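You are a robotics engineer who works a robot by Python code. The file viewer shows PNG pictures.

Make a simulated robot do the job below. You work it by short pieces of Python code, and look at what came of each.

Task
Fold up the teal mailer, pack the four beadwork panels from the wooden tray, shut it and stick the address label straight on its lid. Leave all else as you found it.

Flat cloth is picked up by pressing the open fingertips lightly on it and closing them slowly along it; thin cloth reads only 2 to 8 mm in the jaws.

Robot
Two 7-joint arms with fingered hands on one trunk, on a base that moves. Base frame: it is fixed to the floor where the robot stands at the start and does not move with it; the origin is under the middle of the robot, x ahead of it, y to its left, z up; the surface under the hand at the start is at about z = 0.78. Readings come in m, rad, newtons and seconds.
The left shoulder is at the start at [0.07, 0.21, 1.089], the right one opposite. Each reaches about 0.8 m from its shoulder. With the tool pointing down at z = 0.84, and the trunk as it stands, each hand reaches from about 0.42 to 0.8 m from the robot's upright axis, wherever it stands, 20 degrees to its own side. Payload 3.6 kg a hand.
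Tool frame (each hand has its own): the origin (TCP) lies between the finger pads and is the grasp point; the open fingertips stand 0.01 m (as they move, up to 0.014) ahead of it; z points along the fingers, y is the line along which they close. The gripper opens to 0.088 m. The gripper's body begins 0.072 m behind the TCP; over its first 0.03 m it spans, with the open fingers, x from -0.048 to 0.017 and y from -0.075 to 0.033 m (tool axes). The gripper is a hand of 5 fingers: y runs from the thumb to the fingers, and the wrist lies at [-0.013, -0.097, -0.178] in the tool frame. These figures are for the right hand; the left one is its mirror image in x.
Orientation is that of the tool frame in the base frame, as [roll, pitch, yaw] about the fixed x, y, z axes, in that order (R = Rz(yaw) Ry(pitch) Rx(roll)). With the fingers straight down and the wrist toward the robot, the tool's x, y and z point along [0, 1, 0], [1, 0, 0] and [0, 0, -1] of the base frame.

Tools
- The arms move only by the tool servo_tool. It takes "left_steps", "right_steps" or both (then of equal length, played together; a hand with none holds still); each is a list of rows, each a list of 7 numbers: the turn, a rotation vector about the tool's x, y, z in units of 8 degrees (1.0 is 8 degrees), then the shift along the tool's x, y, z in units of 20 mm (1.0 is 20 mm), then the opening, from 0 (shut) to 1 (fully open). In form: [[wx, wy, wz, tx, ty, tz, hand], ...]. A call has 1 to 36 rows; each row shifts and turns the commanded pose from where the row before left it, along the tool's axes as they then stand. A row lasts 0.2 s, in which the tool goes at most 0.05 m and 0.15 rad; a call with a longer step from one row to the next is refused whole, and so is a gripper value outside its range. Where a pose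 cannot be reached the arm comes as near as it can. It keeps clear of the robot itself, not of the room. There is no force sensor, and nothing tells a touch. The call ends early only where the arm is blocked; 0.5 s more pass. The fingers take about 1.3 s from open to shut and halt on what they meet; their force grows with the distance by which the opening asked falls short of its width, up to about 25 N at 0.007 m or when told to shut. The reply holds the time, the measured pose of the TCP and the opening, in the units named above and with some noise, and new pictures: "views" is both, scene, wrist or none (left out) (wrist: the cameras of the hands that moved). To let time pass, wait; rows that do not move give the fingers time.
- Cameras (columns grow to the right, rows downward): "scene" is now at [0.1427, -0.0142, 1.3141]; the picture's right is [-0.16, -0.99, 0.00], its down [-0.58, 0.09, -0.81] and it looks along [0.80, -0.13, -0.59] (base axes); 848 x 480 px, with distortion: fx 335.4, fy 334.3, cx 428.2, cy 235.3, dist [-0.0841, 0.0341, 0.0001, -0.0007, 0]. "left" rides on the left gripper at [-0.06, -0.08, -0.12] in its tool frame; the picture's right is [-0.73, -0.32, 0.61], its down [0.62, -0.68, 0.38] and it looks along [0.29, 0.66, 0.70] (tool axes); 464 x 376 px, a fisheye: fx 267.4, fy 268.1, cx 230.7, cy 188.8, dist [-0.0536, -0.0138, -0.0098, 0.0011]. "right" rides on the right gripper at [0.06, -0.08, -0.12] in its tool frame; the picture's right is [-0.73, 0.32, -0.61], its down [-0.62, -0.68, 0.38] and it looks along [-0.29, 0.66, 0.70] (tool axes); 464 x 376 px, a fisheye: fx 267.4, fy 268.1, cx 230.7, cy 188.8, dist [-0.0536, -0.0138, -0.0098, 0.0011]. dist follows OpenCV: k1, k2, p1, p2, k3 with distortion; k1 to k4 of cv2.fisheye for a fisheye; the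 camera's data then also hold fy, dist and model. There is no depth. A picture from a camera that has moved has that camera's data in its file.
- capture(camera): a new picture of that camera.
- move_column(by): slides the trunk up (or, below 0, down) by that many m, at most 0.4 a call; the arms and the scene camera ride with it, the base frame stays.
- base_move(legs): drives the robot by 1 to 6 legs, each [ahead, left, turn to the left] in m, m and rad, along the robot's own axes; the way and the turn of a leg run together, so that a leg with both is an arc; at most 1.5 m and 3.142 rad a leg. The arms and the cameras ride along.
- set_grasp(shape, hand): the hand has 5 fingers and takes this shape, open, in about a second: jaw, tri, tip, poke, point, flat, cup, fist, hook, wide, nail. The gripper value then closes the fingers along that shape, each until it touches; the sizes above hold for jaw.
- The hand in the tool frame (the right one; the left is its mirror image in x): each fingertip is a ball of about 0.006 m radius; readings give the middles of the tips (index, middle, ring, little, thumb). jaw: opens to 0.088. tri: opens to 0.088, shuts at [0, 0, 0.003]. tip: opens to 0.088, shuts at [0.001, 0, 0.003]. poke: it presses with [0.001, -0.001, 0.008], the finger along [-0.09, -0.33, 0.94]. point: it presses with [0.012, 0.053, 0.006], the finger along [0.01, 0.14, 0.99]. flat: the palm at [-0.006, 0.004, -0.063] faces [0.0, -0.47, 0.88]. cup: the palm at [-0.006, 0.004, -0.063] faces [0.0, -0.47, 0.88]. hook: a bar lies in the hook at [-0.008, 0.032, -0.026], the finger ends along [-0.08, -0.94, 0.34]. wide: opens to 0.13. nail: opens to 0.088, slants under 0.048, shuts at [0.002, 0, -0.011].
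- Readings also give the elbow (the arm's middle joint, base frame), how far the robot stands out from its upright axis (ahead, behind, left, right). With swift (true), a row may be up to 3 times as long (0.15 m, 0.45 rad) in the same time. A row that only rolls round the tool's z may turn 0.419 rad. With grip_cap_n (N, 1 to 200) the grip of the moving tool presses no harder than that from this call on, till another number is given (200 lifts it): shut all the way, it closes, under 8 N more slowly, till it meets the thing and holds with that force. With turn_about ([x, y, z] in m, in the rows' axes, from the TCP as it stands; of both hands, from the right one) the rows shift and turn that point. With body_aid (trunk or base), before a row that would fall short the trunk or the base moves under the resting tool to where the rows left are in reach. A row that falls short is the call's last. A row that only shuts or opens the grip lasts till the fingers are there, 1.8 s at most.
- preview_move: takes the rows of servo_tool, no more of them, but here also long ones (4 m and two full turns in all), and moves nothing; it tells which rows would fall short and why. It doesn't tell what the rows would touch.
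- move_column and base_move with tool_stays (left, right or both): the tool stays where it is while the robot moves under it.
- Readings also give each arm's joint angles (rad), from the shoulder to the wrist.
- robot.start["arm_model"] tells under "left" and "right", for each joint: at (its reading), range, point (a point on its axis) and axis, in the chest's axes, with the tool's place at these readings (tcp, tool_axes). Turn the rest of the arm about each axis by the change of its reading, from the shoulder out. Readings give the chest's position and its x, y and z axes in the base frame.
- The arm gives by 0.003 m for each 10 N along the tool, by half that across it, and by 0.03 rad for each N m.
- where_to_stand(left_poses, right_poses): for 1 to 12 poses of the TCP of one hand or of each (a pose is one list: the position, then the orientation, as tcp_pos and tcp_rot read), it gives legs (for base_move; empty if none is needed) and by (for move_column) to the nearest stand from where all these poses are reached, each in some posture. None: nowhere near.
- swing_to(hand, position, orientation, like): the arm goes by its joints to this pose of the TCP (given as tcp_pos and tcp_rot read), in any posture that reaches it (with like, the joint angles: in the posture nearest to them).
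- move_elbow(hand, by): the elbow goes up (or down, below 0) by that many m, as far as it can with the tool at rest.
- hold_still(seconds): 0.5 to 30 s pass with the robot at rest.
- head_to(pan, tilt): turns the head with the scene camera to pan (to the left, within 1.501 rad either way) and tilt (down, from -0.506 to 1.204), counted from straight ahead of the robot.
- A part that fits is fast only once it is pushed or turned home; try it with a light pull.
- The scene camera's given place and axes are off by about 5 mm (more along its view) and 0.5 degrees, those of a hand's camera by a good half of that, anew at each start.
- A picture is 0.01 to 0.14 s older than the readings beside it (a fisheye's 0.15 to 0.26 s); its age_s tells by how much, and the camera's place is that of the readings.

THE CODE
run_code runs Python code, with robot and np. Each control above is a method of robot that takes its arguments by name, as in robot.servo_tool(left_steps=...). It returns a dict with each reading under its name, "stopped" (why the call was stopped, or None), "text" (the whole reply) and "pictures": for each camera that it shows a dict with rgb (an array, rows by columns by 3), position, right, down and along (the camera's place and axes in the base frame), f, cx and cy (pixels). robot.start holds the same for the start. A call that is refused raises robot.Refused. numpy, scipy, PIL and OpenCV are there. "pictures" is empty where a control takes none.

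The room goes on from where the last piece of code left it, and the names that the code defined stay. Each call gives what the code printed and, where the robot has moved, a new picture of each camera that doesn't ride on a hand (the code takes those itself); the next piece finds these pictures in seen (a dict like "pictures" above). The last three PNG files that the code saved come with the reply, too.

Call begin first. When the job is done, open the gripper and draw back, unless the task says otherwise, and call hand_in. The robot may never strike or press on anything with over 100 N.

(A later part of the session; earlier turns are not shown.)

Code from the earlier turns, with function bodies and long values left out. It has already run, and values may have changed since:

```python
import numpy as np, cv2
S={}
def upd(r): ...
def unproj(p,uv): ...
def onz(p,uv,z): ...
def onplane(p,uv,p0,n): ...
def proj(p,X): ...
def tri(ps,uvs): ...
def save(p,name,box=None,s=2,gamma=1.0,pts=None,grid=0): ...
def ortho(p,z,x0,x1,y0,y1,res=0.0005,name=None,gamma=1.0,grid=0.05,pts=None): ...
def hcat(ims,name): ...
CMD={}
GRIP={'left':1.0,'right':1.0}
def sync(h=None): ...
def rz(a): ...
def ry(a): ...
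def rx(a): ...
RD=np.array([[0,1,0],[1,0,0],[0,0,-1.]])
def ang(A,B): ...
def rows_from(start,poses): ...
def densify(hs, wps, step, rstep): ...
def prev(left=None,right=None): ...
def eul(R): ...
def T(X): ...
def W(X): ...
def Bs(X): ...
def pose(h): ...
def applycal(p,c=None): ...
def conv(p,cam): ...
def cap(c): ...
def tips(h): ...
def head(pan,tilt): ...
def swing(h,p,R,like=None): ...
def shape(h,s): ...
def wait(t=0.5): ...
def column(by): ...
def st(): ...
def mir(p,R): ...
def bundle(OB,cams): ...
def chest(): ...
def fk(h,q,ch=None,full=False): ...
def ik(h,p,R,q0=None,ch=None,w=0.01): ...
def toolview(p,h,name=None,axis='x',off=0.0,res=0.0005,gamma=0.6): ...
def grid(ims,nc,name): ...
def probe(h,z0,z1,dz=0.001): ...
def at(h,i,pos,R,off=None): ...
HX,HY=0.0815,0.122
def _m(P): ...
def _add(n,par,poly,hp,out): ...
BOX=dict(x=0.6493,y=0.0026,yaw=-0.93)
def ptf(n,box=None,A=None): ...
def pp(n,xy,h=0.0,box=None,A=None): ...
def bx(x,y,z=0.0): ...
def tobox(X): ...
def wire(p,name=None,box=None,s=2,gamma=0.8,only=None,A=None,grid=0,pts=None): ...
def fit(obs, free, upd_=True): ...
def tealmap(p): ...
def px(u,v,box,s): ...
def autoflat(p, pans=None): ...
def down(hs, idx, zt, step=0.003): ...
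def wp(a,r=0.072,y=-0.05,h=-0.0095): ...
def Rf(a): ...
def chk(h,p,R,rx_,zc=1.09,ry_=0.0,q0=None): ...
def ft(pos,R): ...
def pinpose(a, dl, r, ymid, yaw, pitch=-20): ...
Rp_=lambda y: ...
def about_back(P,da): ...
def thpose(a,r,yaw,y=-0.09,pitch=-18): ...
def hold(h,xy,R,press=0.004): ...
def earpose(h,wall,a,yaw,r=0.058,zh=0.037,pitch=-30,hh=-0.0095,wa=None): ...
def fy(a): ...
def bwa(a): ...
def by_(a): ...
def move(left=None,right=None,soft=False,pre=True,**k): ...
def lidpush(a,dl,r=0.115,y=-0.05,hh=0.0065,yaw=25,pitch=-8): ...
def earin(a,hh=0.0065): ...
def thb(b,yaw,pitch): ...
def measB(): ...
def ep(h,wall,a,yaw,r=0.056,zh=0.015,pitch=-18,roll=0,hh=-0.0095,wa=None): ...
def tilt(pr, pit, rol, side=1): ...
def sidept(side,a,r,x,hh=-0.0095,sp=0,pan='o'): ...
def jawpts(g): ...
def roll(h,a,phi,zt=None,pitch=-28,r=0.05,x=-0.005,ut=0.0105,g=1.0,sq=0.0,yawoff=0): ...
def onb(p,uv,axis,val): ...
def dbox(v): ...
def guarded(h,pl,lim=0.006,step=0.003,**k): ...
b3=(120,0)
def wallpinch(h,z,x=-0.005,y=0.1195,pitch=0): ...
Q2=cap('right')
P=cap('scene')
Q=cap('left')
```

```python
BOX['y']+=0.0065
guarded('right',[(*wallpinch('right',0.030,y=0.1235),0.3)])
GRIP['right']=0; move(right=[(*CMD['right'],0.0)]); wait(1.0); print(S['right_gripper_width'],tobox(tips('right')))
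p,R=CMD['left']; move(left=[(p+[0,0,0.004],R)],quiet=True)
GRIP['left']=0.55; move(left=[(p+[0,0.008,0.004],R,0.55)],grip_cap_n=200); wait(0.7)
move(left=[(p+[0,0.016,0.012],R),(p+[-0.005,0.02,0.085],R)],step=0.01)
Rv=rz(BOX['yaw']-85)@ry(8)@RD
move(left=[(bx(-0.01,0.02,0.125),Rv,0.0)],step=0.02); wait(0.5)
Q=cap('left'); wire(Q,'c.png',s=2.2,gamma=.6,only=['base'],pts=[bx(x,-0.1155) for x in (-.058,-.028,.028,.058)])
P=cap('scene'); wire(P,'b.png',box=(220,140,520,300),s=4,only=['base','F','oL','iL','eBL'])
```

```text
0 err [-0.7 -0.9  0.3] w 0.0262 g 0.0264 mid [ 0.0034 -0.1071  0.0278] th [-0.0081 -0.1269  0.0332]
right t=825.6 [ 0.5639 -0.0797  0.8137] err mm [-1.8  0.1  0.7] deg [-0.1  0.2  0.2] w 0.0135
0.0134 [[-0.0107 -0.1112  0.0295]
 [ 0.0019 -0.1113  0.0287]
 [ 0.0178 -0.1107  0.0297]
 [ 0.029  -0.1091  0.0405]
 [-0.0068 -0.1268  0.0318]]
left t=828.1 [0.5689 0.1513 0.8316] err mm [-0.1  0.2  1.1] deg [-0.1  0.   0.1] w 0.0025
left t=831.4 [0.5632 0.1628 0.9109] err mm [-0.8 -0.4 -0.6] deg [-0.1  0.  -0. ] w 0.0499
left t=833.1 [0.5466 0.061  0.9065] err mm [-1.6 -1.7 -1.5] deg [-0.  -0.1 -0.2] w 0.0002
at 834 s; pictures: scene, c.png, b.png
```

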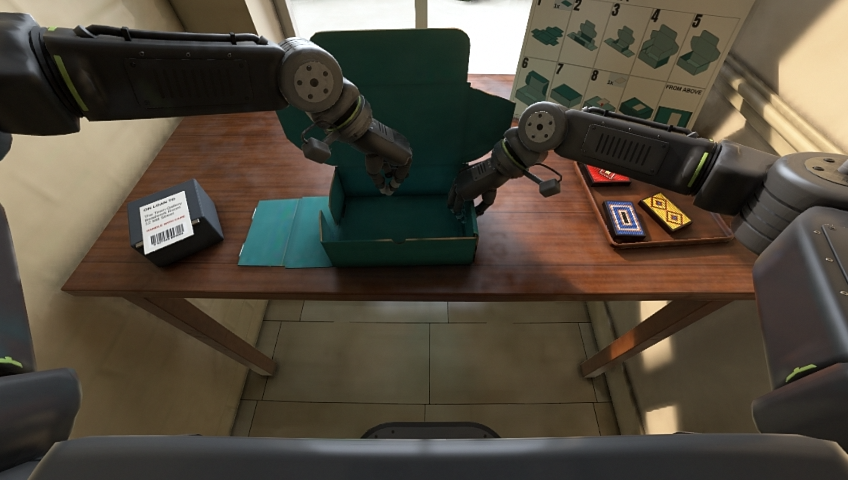

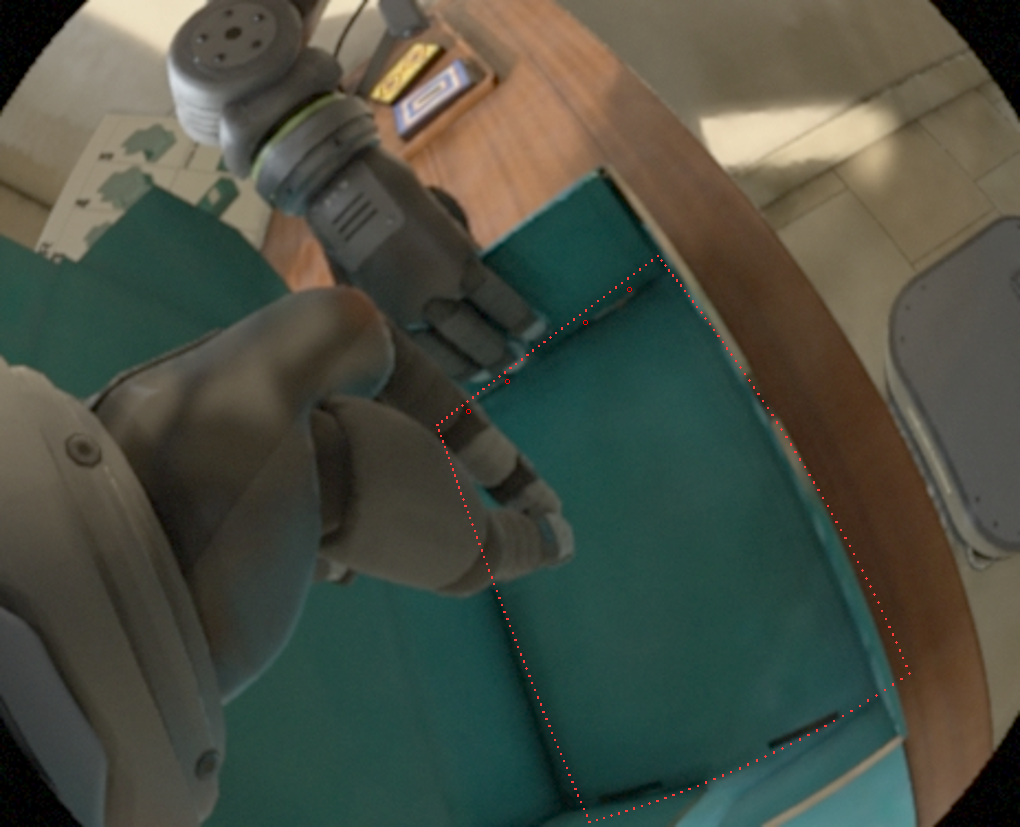

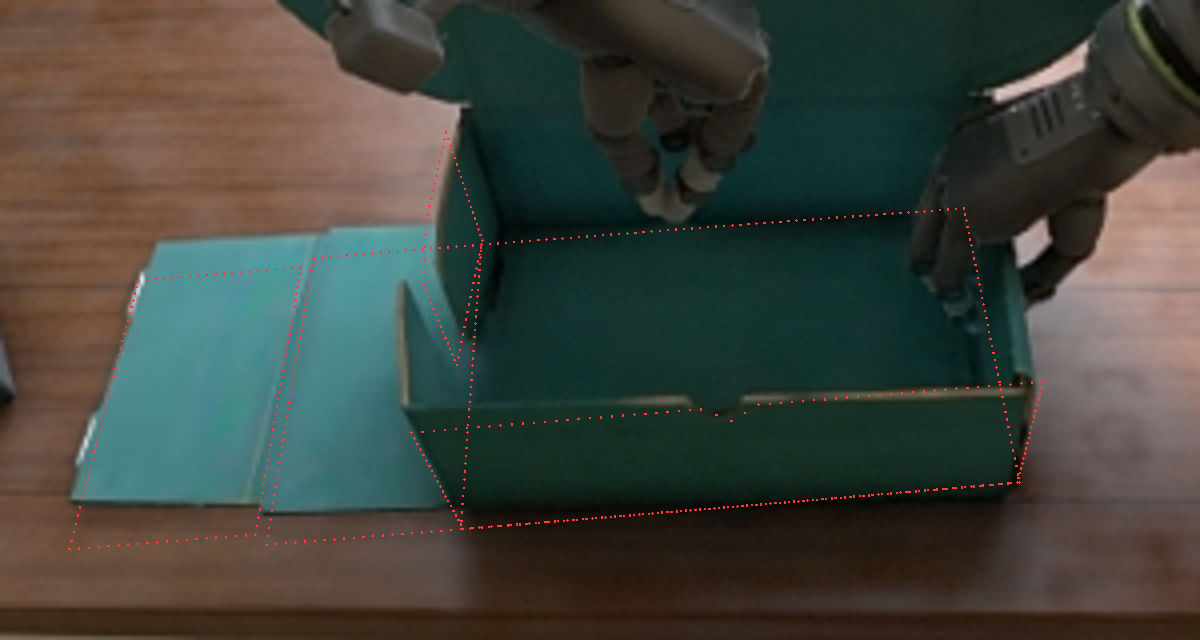

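```python
bs=(220,140)
fit([(P,'iL',(-.076,.294),px(72,499,bs,4)),(P,'iL',(.076,.294),px(158,242,bs,4)),(P,'oL',(-HX,.2065),px(262,512,bs,4)),(P,'oL',(HX,.2065),px(330,229,bs,4)),(P,'F',(-.1655,-.121),px(1028,390,bs,4)),(P,'F',(-.1655,.121),px(406,404,bs,4))],['x','y','yaw','F'])
move(left=[(bx(-0.005,0.015,0.045),rz(BOX['yaw']-85)@ry(-5)@RD)],step=0.015); wait(0.5)
def tabview(h='left',s=8,xy=(-0.043,-0.1155),w=30):
    Q=cap(h); u,v=proj(Q,[bx(*xy)])[0]; return save(Q,None,box=(u-w,v-w,u+w,v+w),s=s,gamma=.5)
ims=[tabview()]
p,R=CMD['right']
for dz in (0.004,0.008):
    move(right=[(p-[0,0,dz],R)],step=0.002); wait(0.5); ims.append(tabview()); print(S['right_gripper_width'],np.round(tobox(tips('right'))[[1,4]],4))
hcat(ims,'c.png')
```

```text
{'x': 0.5642, 'y': 0.0436, 'yaw': 1.1, 'F': 87.6} res [ 0.2  0.7  0.6  0.3 -0.  -0.9  0.2  0.3  0.5 -0.3 -1.2  0. ]
left t=835.4 [0.5583 0.0578 0.8268] err mm [-0.7 -0.6 -1.2] deg [-0.1 -0.1 -0.1] w 0.0002
right t=836.7 [ 0.5668 -0.0786  0.8132] err mm [1.1 1.3 4.2] deg [ 0.  -0.1 -0. ] w 0.0124
0.0124 [[ 0.0083 -0.1095  0.028 ]
 [-0.     -0.1257  0.0301]]
right t=838.2 [ 0.5663 -0.0785  0.8125] err mm [0.6 1.4 7.5] deg [ 0.1 -0.2  0. ] w 0.0125
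0.0125 [[ 0.008  -0.1095  0.0274]
 [-0.0023 -0.1255  0.0299]]
at 839 s; pictures: scene, c.png
```

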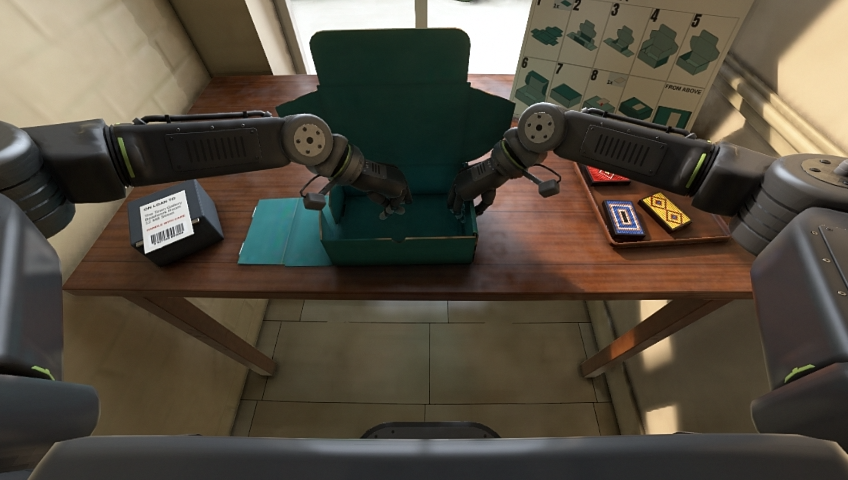

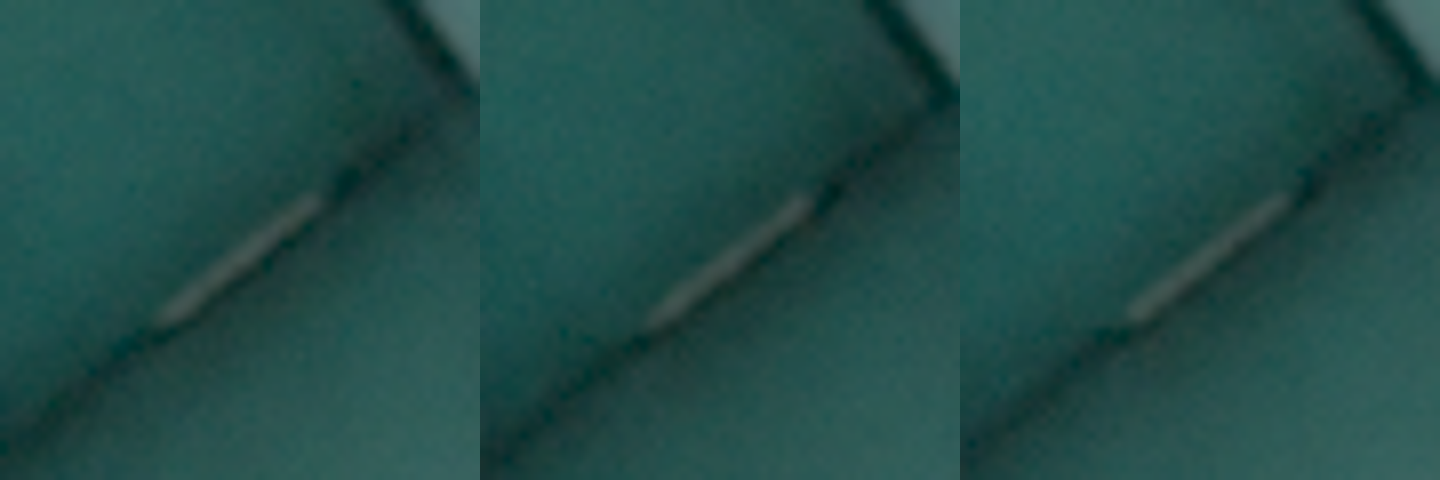

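```python
move(right=[(p-[0,0,0.002],R)],step=0.003); wait(0.5)
Qs=[cap('left') for i in range(4)]; Q=dict(Qs[0]); Q['rgb']=np.mean([q['rgb'] for q in Qs],0).astype(np.uint8)
u,v=proj(Q,[bx(-0.05,-0.114,0.04)])[0]; bt=(int(u-70),max(0,int(v-70)),int(u+70),max(0,int(v-70))+140); print(bt)
pts=[bx(x,-0.114,z) for x in (-0.076,) for z in np.linspace(0,0.084,8)]+[bx(x,-0.114,0) for x in (-.058,-.028,0)]+[bx(x,-0.104,0) for x in (-.076,-.058,-.028,0)]
save(Q,'c.png',box=bt,s=7,gamma=.5,pts=pts)
```

```text
right t=841.5 [ 0.5661 -0.0793  0.8124] err mm [0.4 0.6 1.4] deg [ 0.  -0.1 -0. ] w 0.012
(177, 21, 317, 161)
at 842 s; pictures: scene, c.png
```

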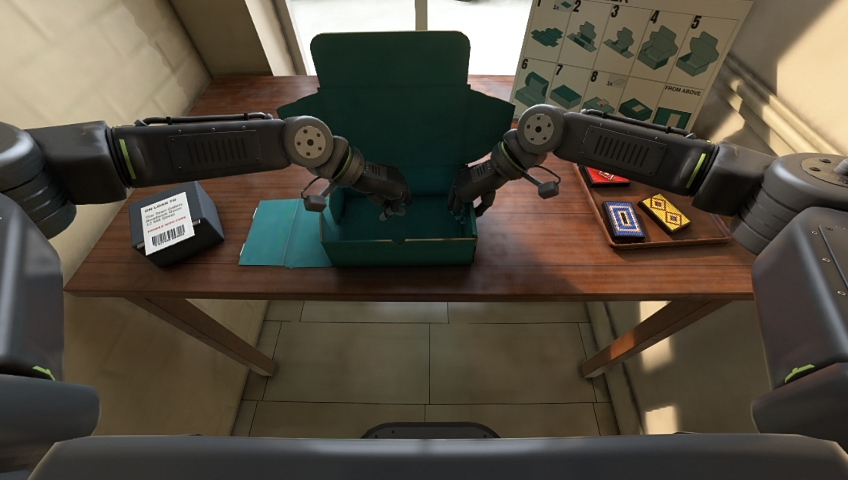

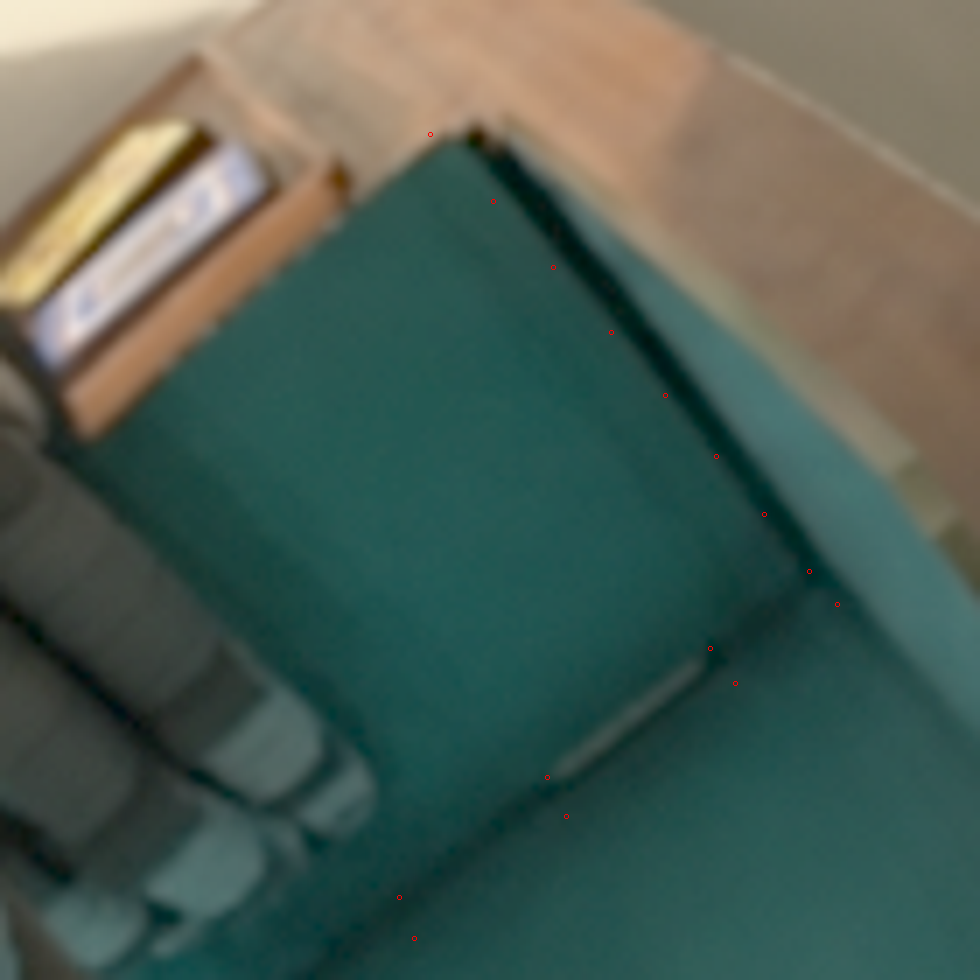

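```python
GRIP['right']=0.55
move(right=[(*CMD['right'],0.55)]); wait(1.0); print(tobox(tips('right')))
Q=cap('left'); save(Q,'c.png',box=bt,s=7,gamma=.5,pts=pts)
```

```text
right t=846.0 [ 0.5666 -0.0791  0.8118] err mm [0.9 0.7 0.8] deg [-0.   0.2 -0.1] w 0.0489
[[-0.0066 -0.0949  0.0263]
 [ 0.0067 -0.0926  0.026 ]
 [ 0.0208 -0.0901  0.0289]
 [ 0.0323 -0.0867  0.0395]
 [ 0.0013 -0.1539  0.0257]]
at 847 s; pictures: scene, c.png
```

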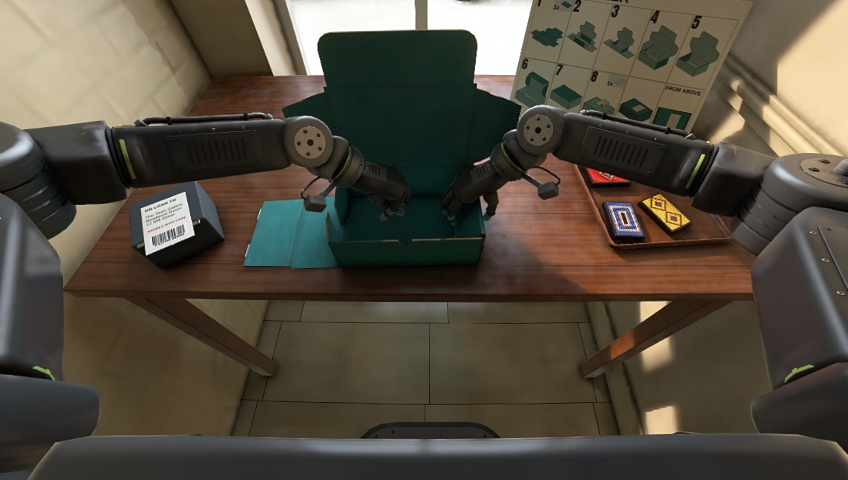

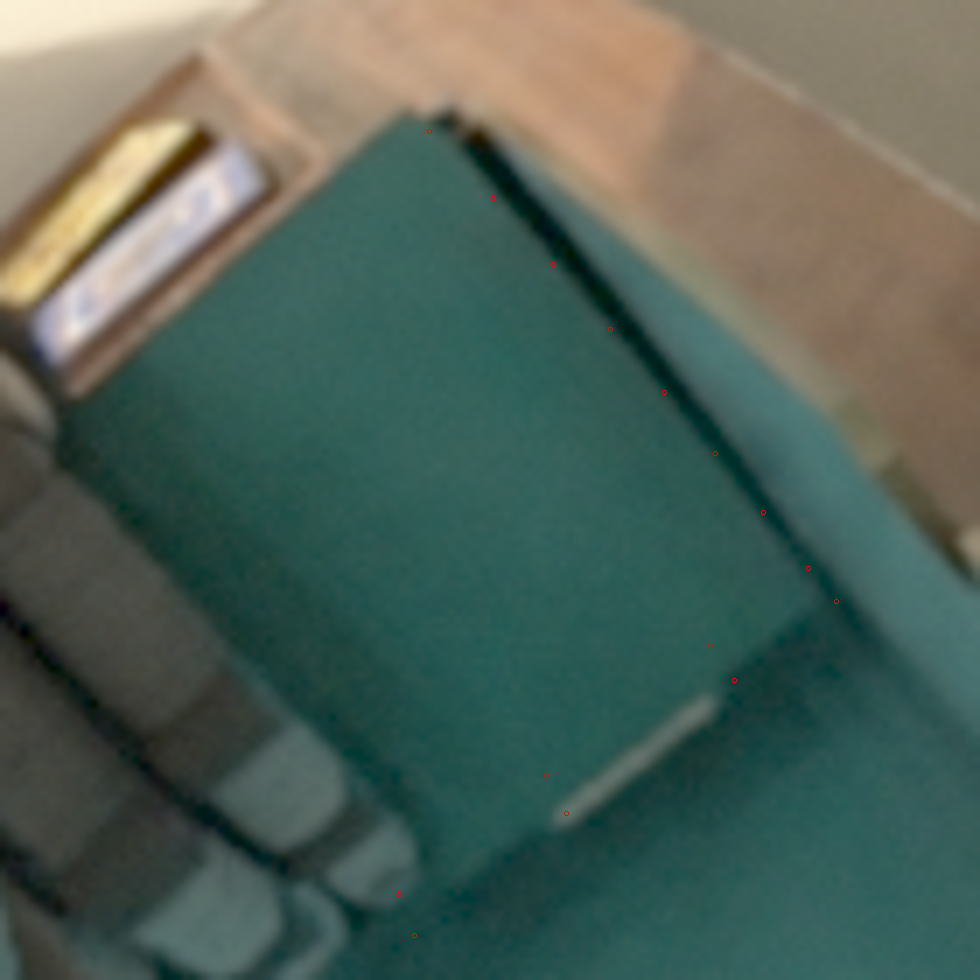

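```python
GRIP['right']=0; move(right=[(*CMD['right'],0.0)],grip_cap_n=14); wait(1.0); print(S['right_gripper_width'],tobox(tips('right')))
p,R=CMD['left']; move(left=[(p+[0,0,0.085],R)],step=0.02)
Rs=rz(BOX['yaw']-8)@ry(-15)@RD
move(left=[(bx(-0.06,-0.02,0.13),rz(-40)@ry(-10)@RD),(bx(-0.075,-0.10,0.12),Rs)],step=0.02); wait(0.5); st()
Q=cap('left'); wire(Q,'c.png',s=2.2,gamma=.6,only=['base','F'],pts=[bx(x,y,0.0845) for x in (-.076,0) for y in (-0.125,-0.114)])
```

```text
right t=850.7 [ 0.5666 -0.0792  0.8114] err mm [1.  0.6 0.4] deg [-0.1  0.3 -0.1] w 0.0213
0.0146 [[-0.0043 -0.1114  0.0264]
 [ 0.0087 -0.1106  0.0245]
 [ 0.0219 -0.1056  0.03  ]
 [ 0.0343 -0.108   0.0387]
 [-0.0006 -0.1293  0.0282]]
left t=853.4 [0.5578 0.0584 0.9132] err mm [-1.2 -0.1  0.2] deg [-0.1 -0.1  0.2] w 0.0002
left t=856.4 [ 0.4914 -0.0584  0.9027] err mm [ 0.2 -0.6 -0.3] deg [-0.1  0.   0.4] w 0.0002
left [ 0.4913 -0.0585  0.9028] q [2.004, 0.093, -2.044, 2.21, 0.833, -1.421, 2.204] elb [0.4217 0.2063 1.2097] w 0.0002
right [ 0.566  -0.0792  0.8112] q [1.393, 0.665, -1.632, 1.574, 1.946, -0.963, -0.946] elb [ 0.3864 -0.3838  1.0421] w 0.0091
at 857 s; pictures: scene, c.png
```

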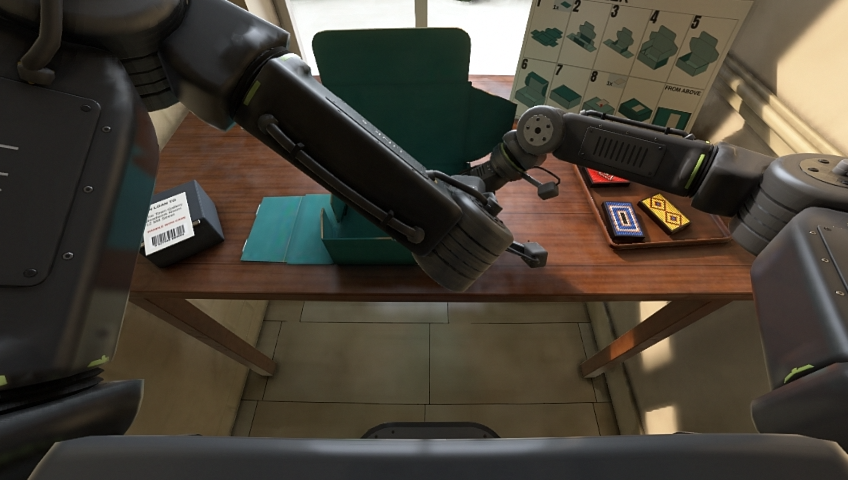

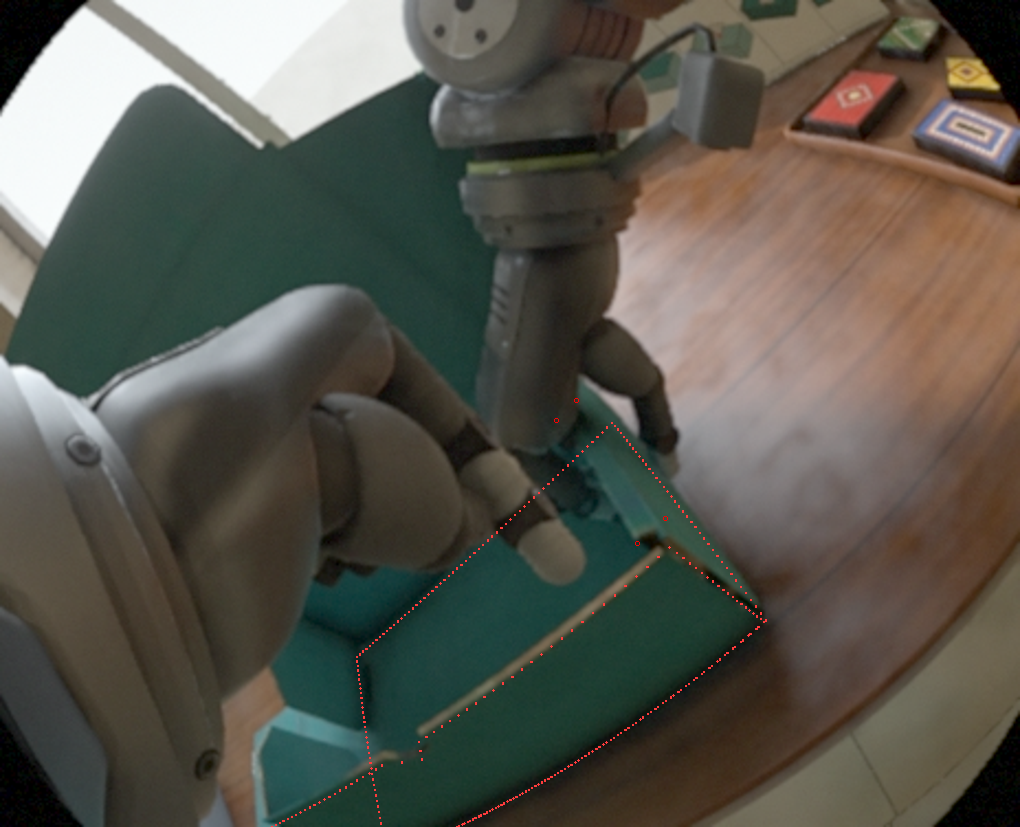

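```python
Qs=[cap('left') for i in range(4)]; Q=dict(Qs[0]); Q['rgb']=np.mean([q['rgb'] for q in Qs],0).astype(np.uint8)
save(Q,'c.png',box=(240,180,360,300),s=8,gamma=.55,pts=[bx(x,y,0.0845) for x in (-.076,-.04) for y in (-0.125,-0.114)])
print(S['right_gripper_width'],tobox(tips('right')),tobox(tips('left')))
Q2=cap('right'); wire(Q2,'a.png',s=2,gamma=.6,only=['base','F'])
```

```text
0.0091 [[-0.006  -0.1116  0.0254]
 [ 0.0072 -0.1132  0.0251]
 [ 0.0213 -0.1056  0.0297]
 [ 0.0357 -0.1119  0.0387]
 [-0.001  -0.1293  0.026 ]] [[-0.0965 -0.103   0.1224]
 [-0.0819 -0.092   0.1632]
 [-0.0896 -0.0774  0.1723]
 [-0.0891 -0.0678  0.1766]
 [-0.0629 -0.1002  0.1295]]
at 859 s; pictures: c.png, a.png
```

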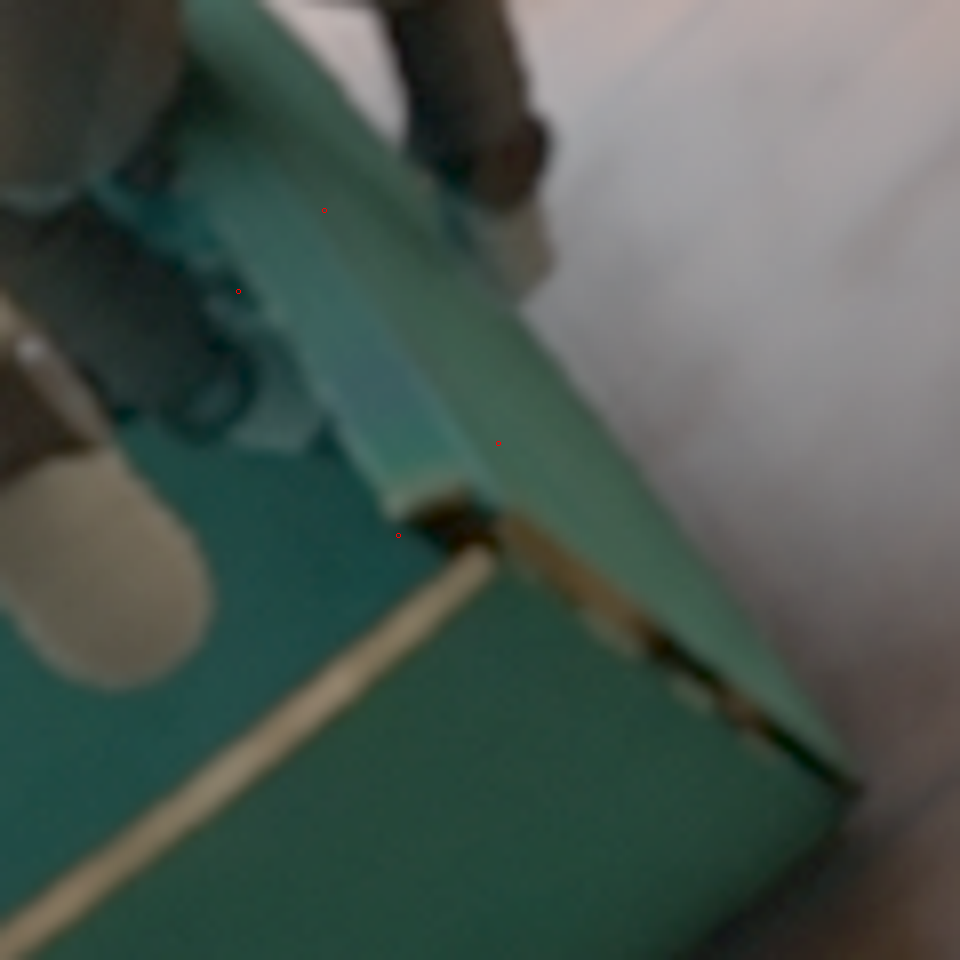

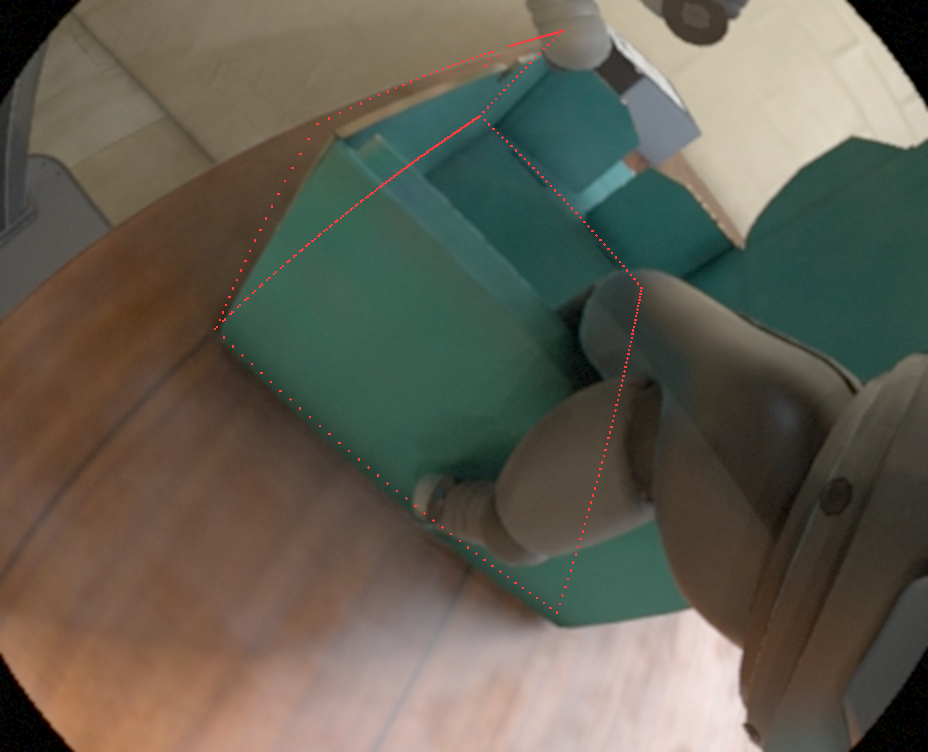

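```python
b8=(240,180)
for n,uv,x in[('outer top corner',(503,510),-0.0815),('spine outer',(467,483),-0.078),('spine inner top',(388,503),-0.078),('front wall top corner',(492,552),-0.083)]:
    print(n,onb(Q,px(*uv,b8,8),0,x))
GRIP['left']=0.6; move(left=[(*CMD['left'],0.6)]); wait(0.5)
GRIP['left']=0.06; move(left=[(*CMD['left'],0.06)]); wait(0.5); print(np.array(S['left_fingertips']),S['right_gripper_width'])
```

```text
outer top corner [-0.0815 -0.1222  0.0844]
spine outer [-0.078  -0.1213  0.0859]
spine inner top [-0.078  -0.1161  0.0905]
front wall top corner [-0.083  -0.1193  0.0832]
left t=862.7 [ 0.4913 -0.0584  0.9027] err mm [ 0.1 -0.5 -0.3] deg [0.1 0.1 0.1] w 0.0526
left t=864.7 [ 0.4914 -0.0583  0.9027] err mm [ 0.2 -0.5 -0.3] deg [0.1 0.1 0.1] w 0.0041
[[-0.0012  0.0077  0.0038]
 [ 0.0077 -0.0031 -0.0402]
 [ 0.0213 -0.006  -0.0468]
 [ 0.0306 -0.0066 -0.0525]
 [-0.0003 -0.0092  0.0036]] 0.0095
at 865 s; pictures: scene
```

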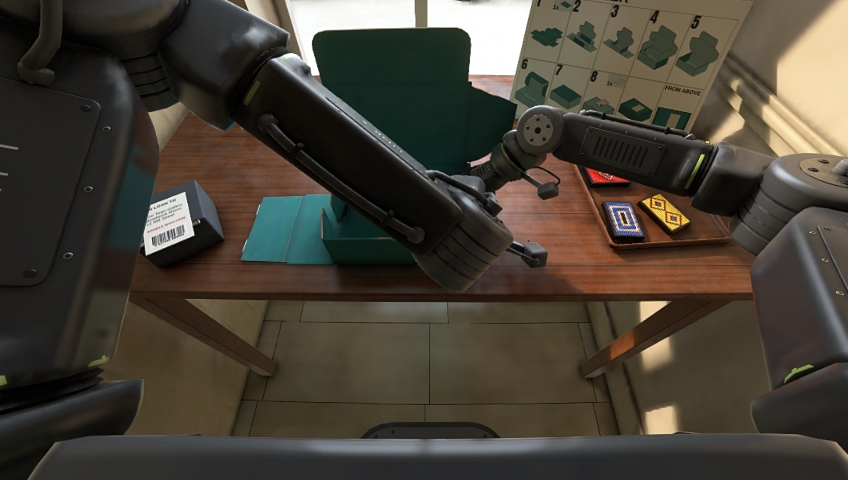

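```python
Rs=rz(BOX['yaw']-8)@ry(-11)@RD; th=np.array([0,-0.0092,0.0036])
def spt(z,y=-0.1175,x=-0.060): return (bx(x,y,z)-Rs@th,Rs)
move(left=[spt(0.115),spt(0.101)],step=0.008)
def foldview():
    Q=cap('left'); u,v=proj(Q,[bx(-0.07,-0.119,0.085)])[0]; return save(Q,None,box=(u-45,v-45,u+45,v+45),s=5,gamma=.55)
ims=[foldview()]
for z in (0.096,0.093,0.090,0.087,0.084):
    move(left=[spt(z)],step=0.002,quiet=True); e=pose('left')[0]-CMD['left'][0]
    print(z,np.round(e*1000,1),np.round(tobox(tips('left'))[[0,4]],4).tolist(),S['right_gripper_width'])
    if z in(0.090,0.084): ims.append(foldview())
hcat(ims,'c.png')
Q2=cap('right'); save(Q2,'a.png',box=(100,20,300,180),s=5,gamma=.6)
```

```text
left t=866.9 [ 0.5143 -0.0786  0.8876] err mm [-0.5 -2.5 -1.7] deg [-0.1  0.2  0.1] w 0.0038
0.096 [ 0.1 -0.7 -2.2] [[-0.0436, -0.1217, 0.0968], [-0.0598, -0.1177, 0.0954]] 0.0095
0.093 [ 0.2 -2.2 -1.2] [[-0.0435, -0.1232, 0.0948], [-0.0597, -0.1192, 0.0934]] 0.0094
0.09 [ 0.1 -1.3  1.4] [[-0.0437, -0.1223, 0.0944], [-0.0589, -0.1182, 0.0933]] 0.0086
0.087 [ 0.7 -0.9  4.1] [[-0.043, -0.1219, 0.0941], [-0.0573, -0.1188, 0.0944]] 0.0081
0.084 [-0.9 -1.   7.6] [[-0.0446, -0.122, 0.0947], [-0.0588, -0.1189, 0.0949]] 0.008
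at 872 s; pictures: scene, c.png, a.png
```

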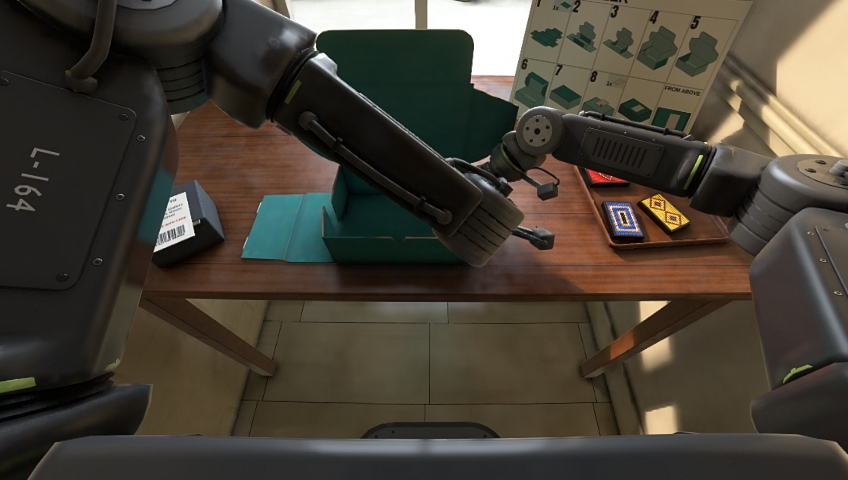

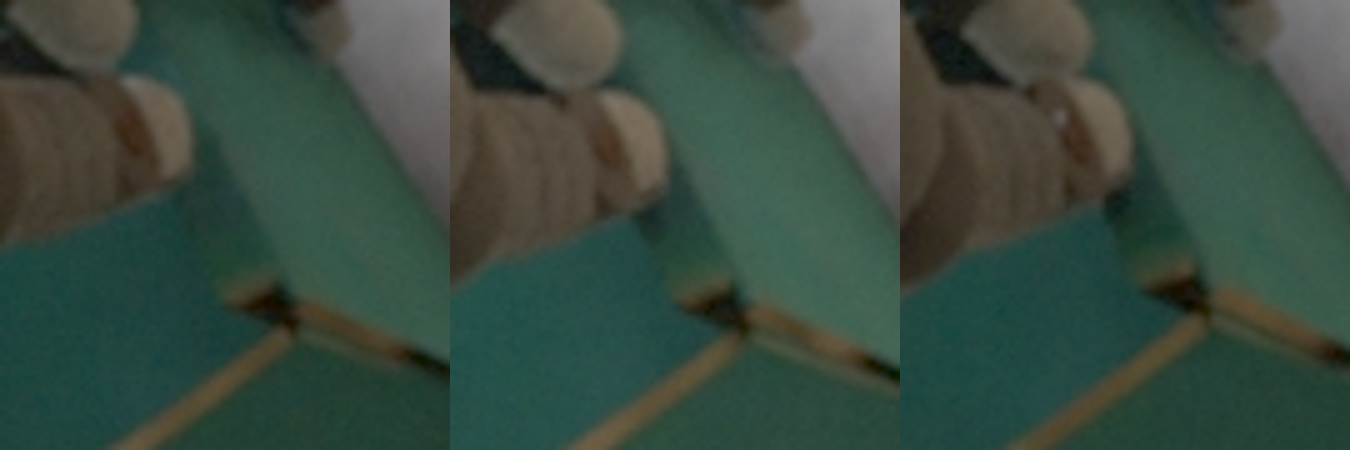

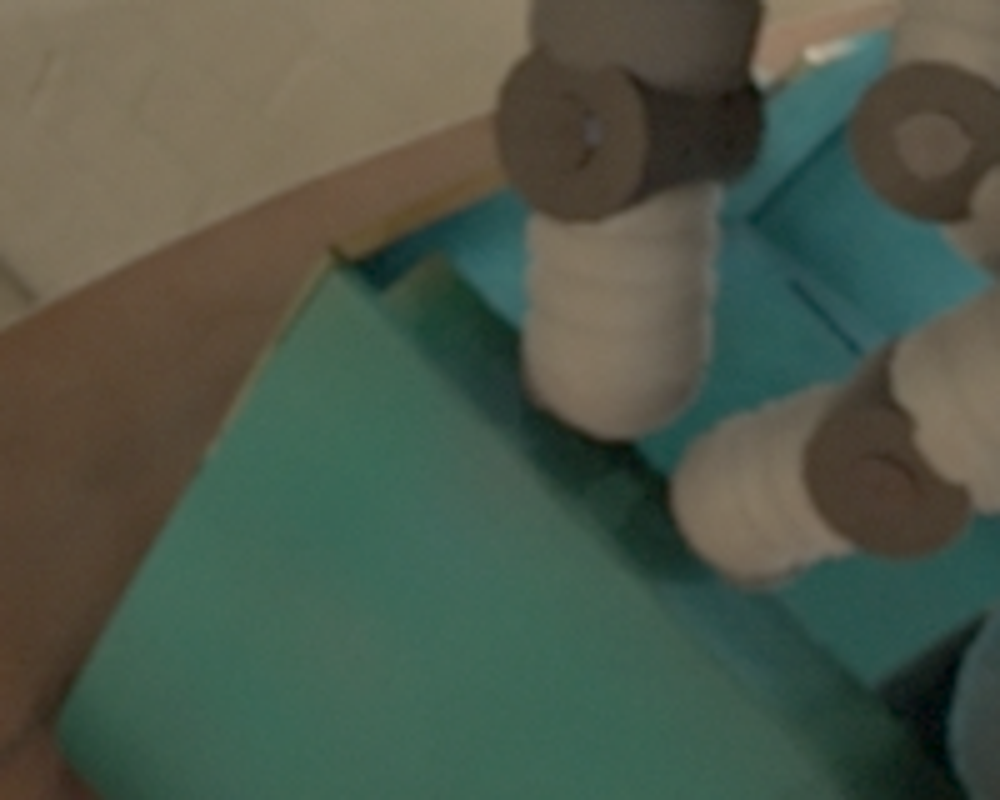

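```python
def spine(Q=None):
    Q=cap('left') if Q is None else Q; return Q
ims=[foldview()]
GRIP['right']=0.2; move(right=[(*CMD['right'],0.2)],grip_cap_n=200); wait(1.0)
print(S['right_gripper_width'],np.round(tobox(tips('right'))[[0,1,4]],4).tolist(), 'left',np.round((pose('left')[0]-CMD['left'][0])*1000,1),np.round(tobox(tips('left'))[[0,4]],4).tolist())
ims.append(foldview())
move(left=[spt(0.084,y=-0.1145)],step=0.002); wait(0.5); print(np.round(tobox(tips('left'))[[0,4]],4).tolist())
ims.append(foldview())
hcat(ims,'c.png')
Q2=cap('right'); save(Q2,'a.png',box=(100,20,300,180),s=5,gamma=.6)
```

```text
right t=874.1 [ 0.5649 -0.0789  0.8113] err mm [-0.8  0.9  0.3] deg [ 0.   0.2 -0.1] w 0.0186
0.0186 [[-0.009, -0.1077, 0.0251], [0.007, -0.1068, 0.0249], [-0.0014, -0.1383, 0.0258]] left [-0.3 -1.8  5.6] [[-0.044, -0.1228, 0.0927], [-0.0605, -0.1192, 0.0911]]
left t=875.8 [ 0.5155 -0.0737  0.879 ] err mm [ 0.7 -0.7  6.7] deg [-0.3 -0.3  0.1] w 0.0052
[[-0.0426, -0.1185, 0.0913], [-0.0583, -0.117, 0.0904]]
at 876 s; pictures: scene, c.png, a.png
```

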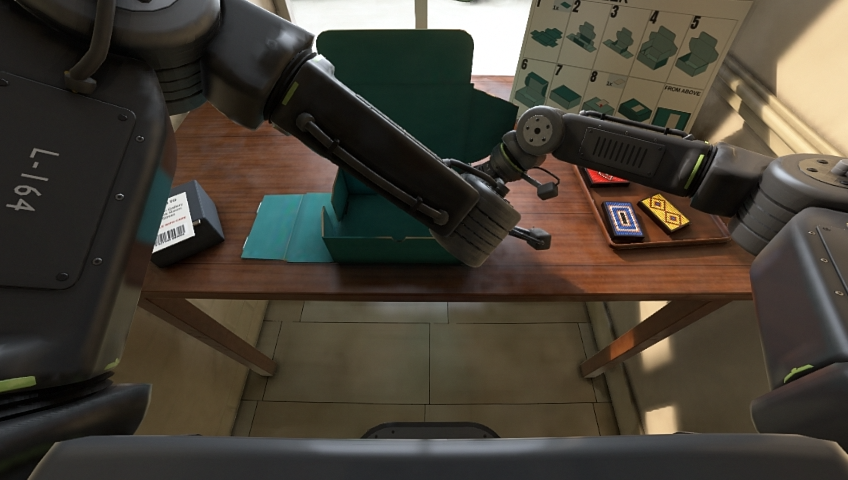

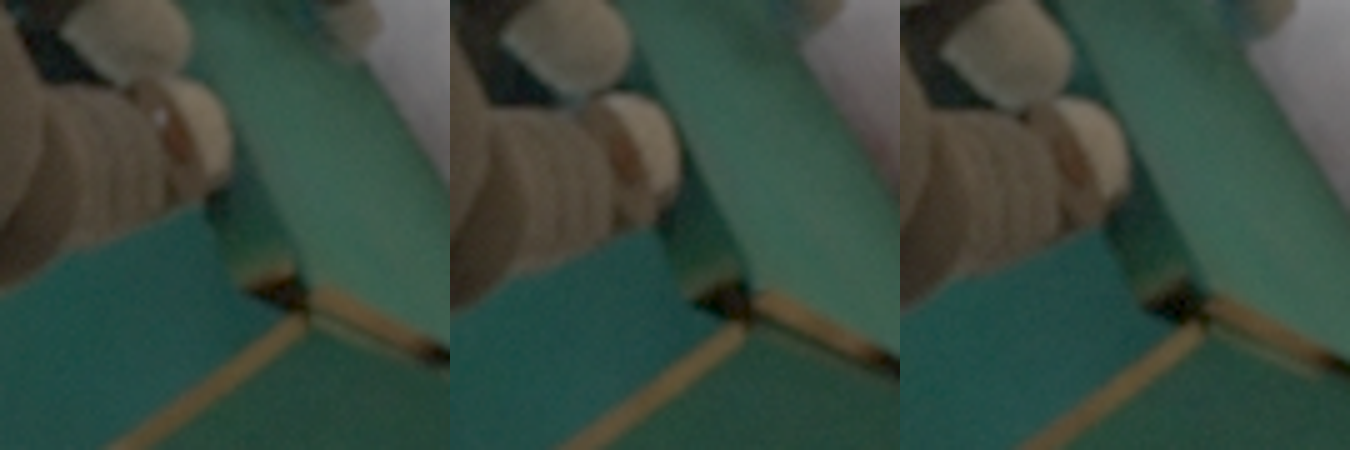

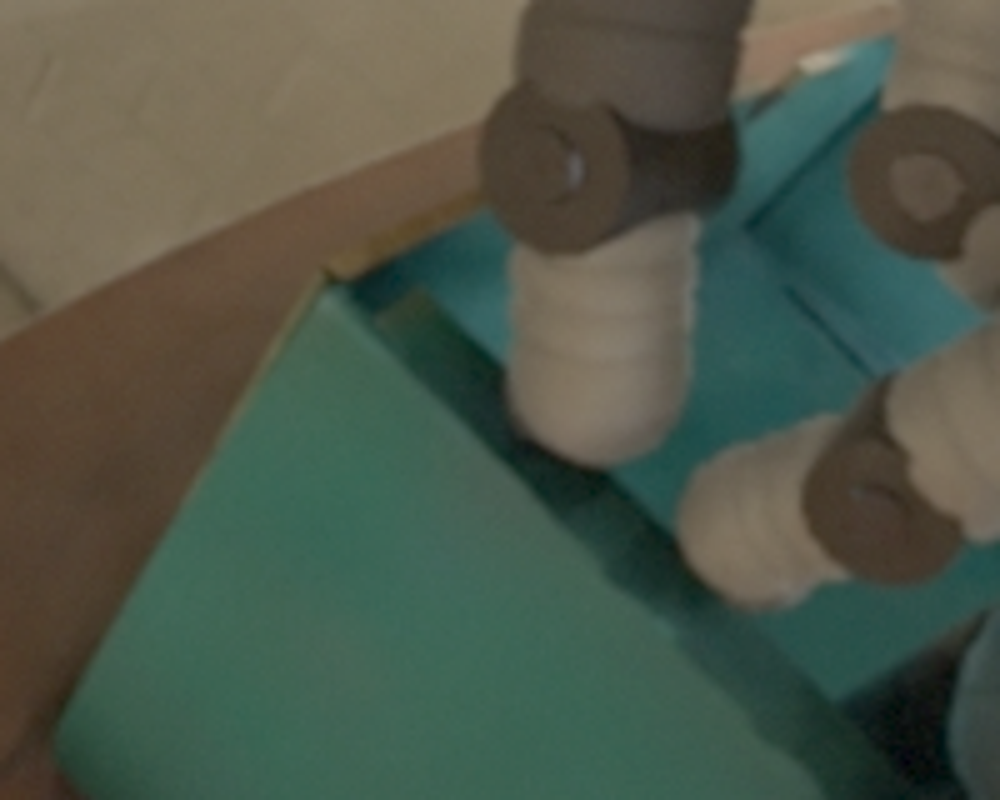

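```python
GRIP['right']=0.0; move(right=[(*CMD['right'],0.0)],grip_cap_n=10); wait(1.5)
print(S['right_gripper_width'],np.round(tobox(tips('right'))[[0,1,4]],4).tolist(),np.round(tobox(tips('left'))[[0,4]],4).tolist())
GRIP['right']=0.2; move(right=[(*CMD['right'],0.2)],grip_cap_n=200); wait(0.5)
GRIP['right']=0.6; move(right=[(*CMD['right'],0.6)]); wait(0.5)
print(np.round(tobox(tips('left'))[[0,4]],4).tolist())
move(left=[spt(0.098,y=-0.1145),spt(0.125,y=-0.10)],step=0.005)
ims=[foldview()]
move(left=[(bx(-0.05,0.0,0.13),rz(-45)@ry(-8)@RD),(bx(-0.005,0.02,0.125),rz(BOX['yaw']-80)@ry(-5)@RD),(bx(-0.005,0.025,0.06),rz(BOX['yaw']-80)@ry(-5)@RD)],step=0.02); wait(0.5)
Q=cap('left'); u,v=proj(Q,[bx(-0.03,-0.114,0.04)])[0]; ims.append(save(Q,None,box=(u-70,v-70,u+70,v+70),s=6,gamma=.5)); hcat(ims,'c.png')
```

```text
right t=877.9 [ 0.5651 -0.0774  0.811 ] err mm [-0.5  2.5  0. ] deg [-0.   0.1  0.1] w 0.006
0.006 [[-0.0066, -0.1127, 0.0253], [0.0076, -0.1117, 0.0244], [-0.0019, -0.1301, 0.0258]] [[-0.0435, -0.1198, 0.0925], [-0.059, -0.1173, 0.0916]]
right t=880.8 [ 0.5645 -0.0788  0.8119] err mm [-1.2  1.   0.9] deg [ 0.   0.1 -0.1] w 0.0164
right t=882.3 [ 0.5648 -0.0786  0.8118] err mm [-0.9  1.2  0.8] deg [ 0.   0.1 -0.1] w 0.0554
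[[-0.0432, -0.1212, 0.0927], [-0.0579, -0.1188, 0.0911]]
left t=885.3 [ 0.5146 -0.0584  0.9133] err mm [0.1 0.2 0. ] deg [-0.2  0.1  0. ] w 0.0046
left t=889.7 [0.5578 0.0677 0.8421] err mm [-0.9 -0.8 -0.9] deg [-0.4  0.1 -0. ] w 0.0046
at 890 s; pictures: scene, c.png
```

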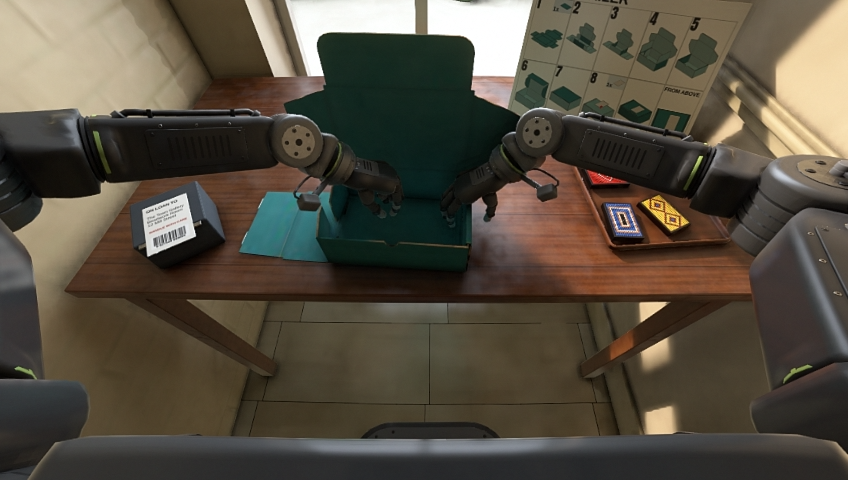

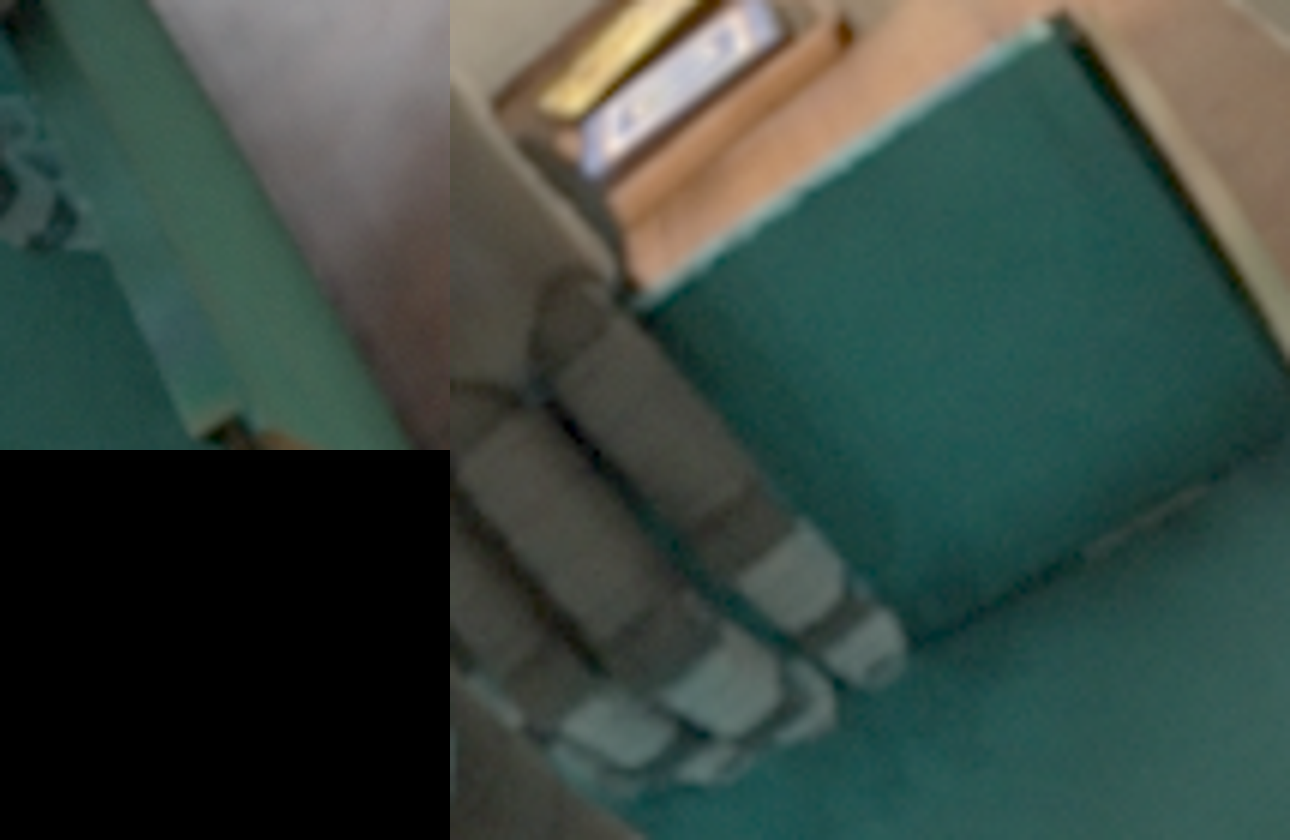

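```python
p,R=CMD['right']; move(right=[(p+[0,0.006,0],R),(p+[0,0.006,0.10],R),(p+[-0.01,-0.12,0.12],rz(70)@RD)],step=0.015); wait(2.0)
Q=cap('left'); u,v=proj(Q,[bx(-0.0,-0.11,0.03)])[0]; save(Q,'c.png',box=(u-90,v-80,u+90,v+80),s=5.5,gamma=.5)
P=cap('scene'); save(P,'b.png',box=(220,140,520,300),s=4,gamma=.7)
```

```text
right t=894.1 [ 0.5553 -0.1984  0.9323] err mm [-0.4  1.4  1.3] deg [-0.  -0.2 -0.2] w 0.0554
at 896 s; pictures: scene, c.png, b.png
```

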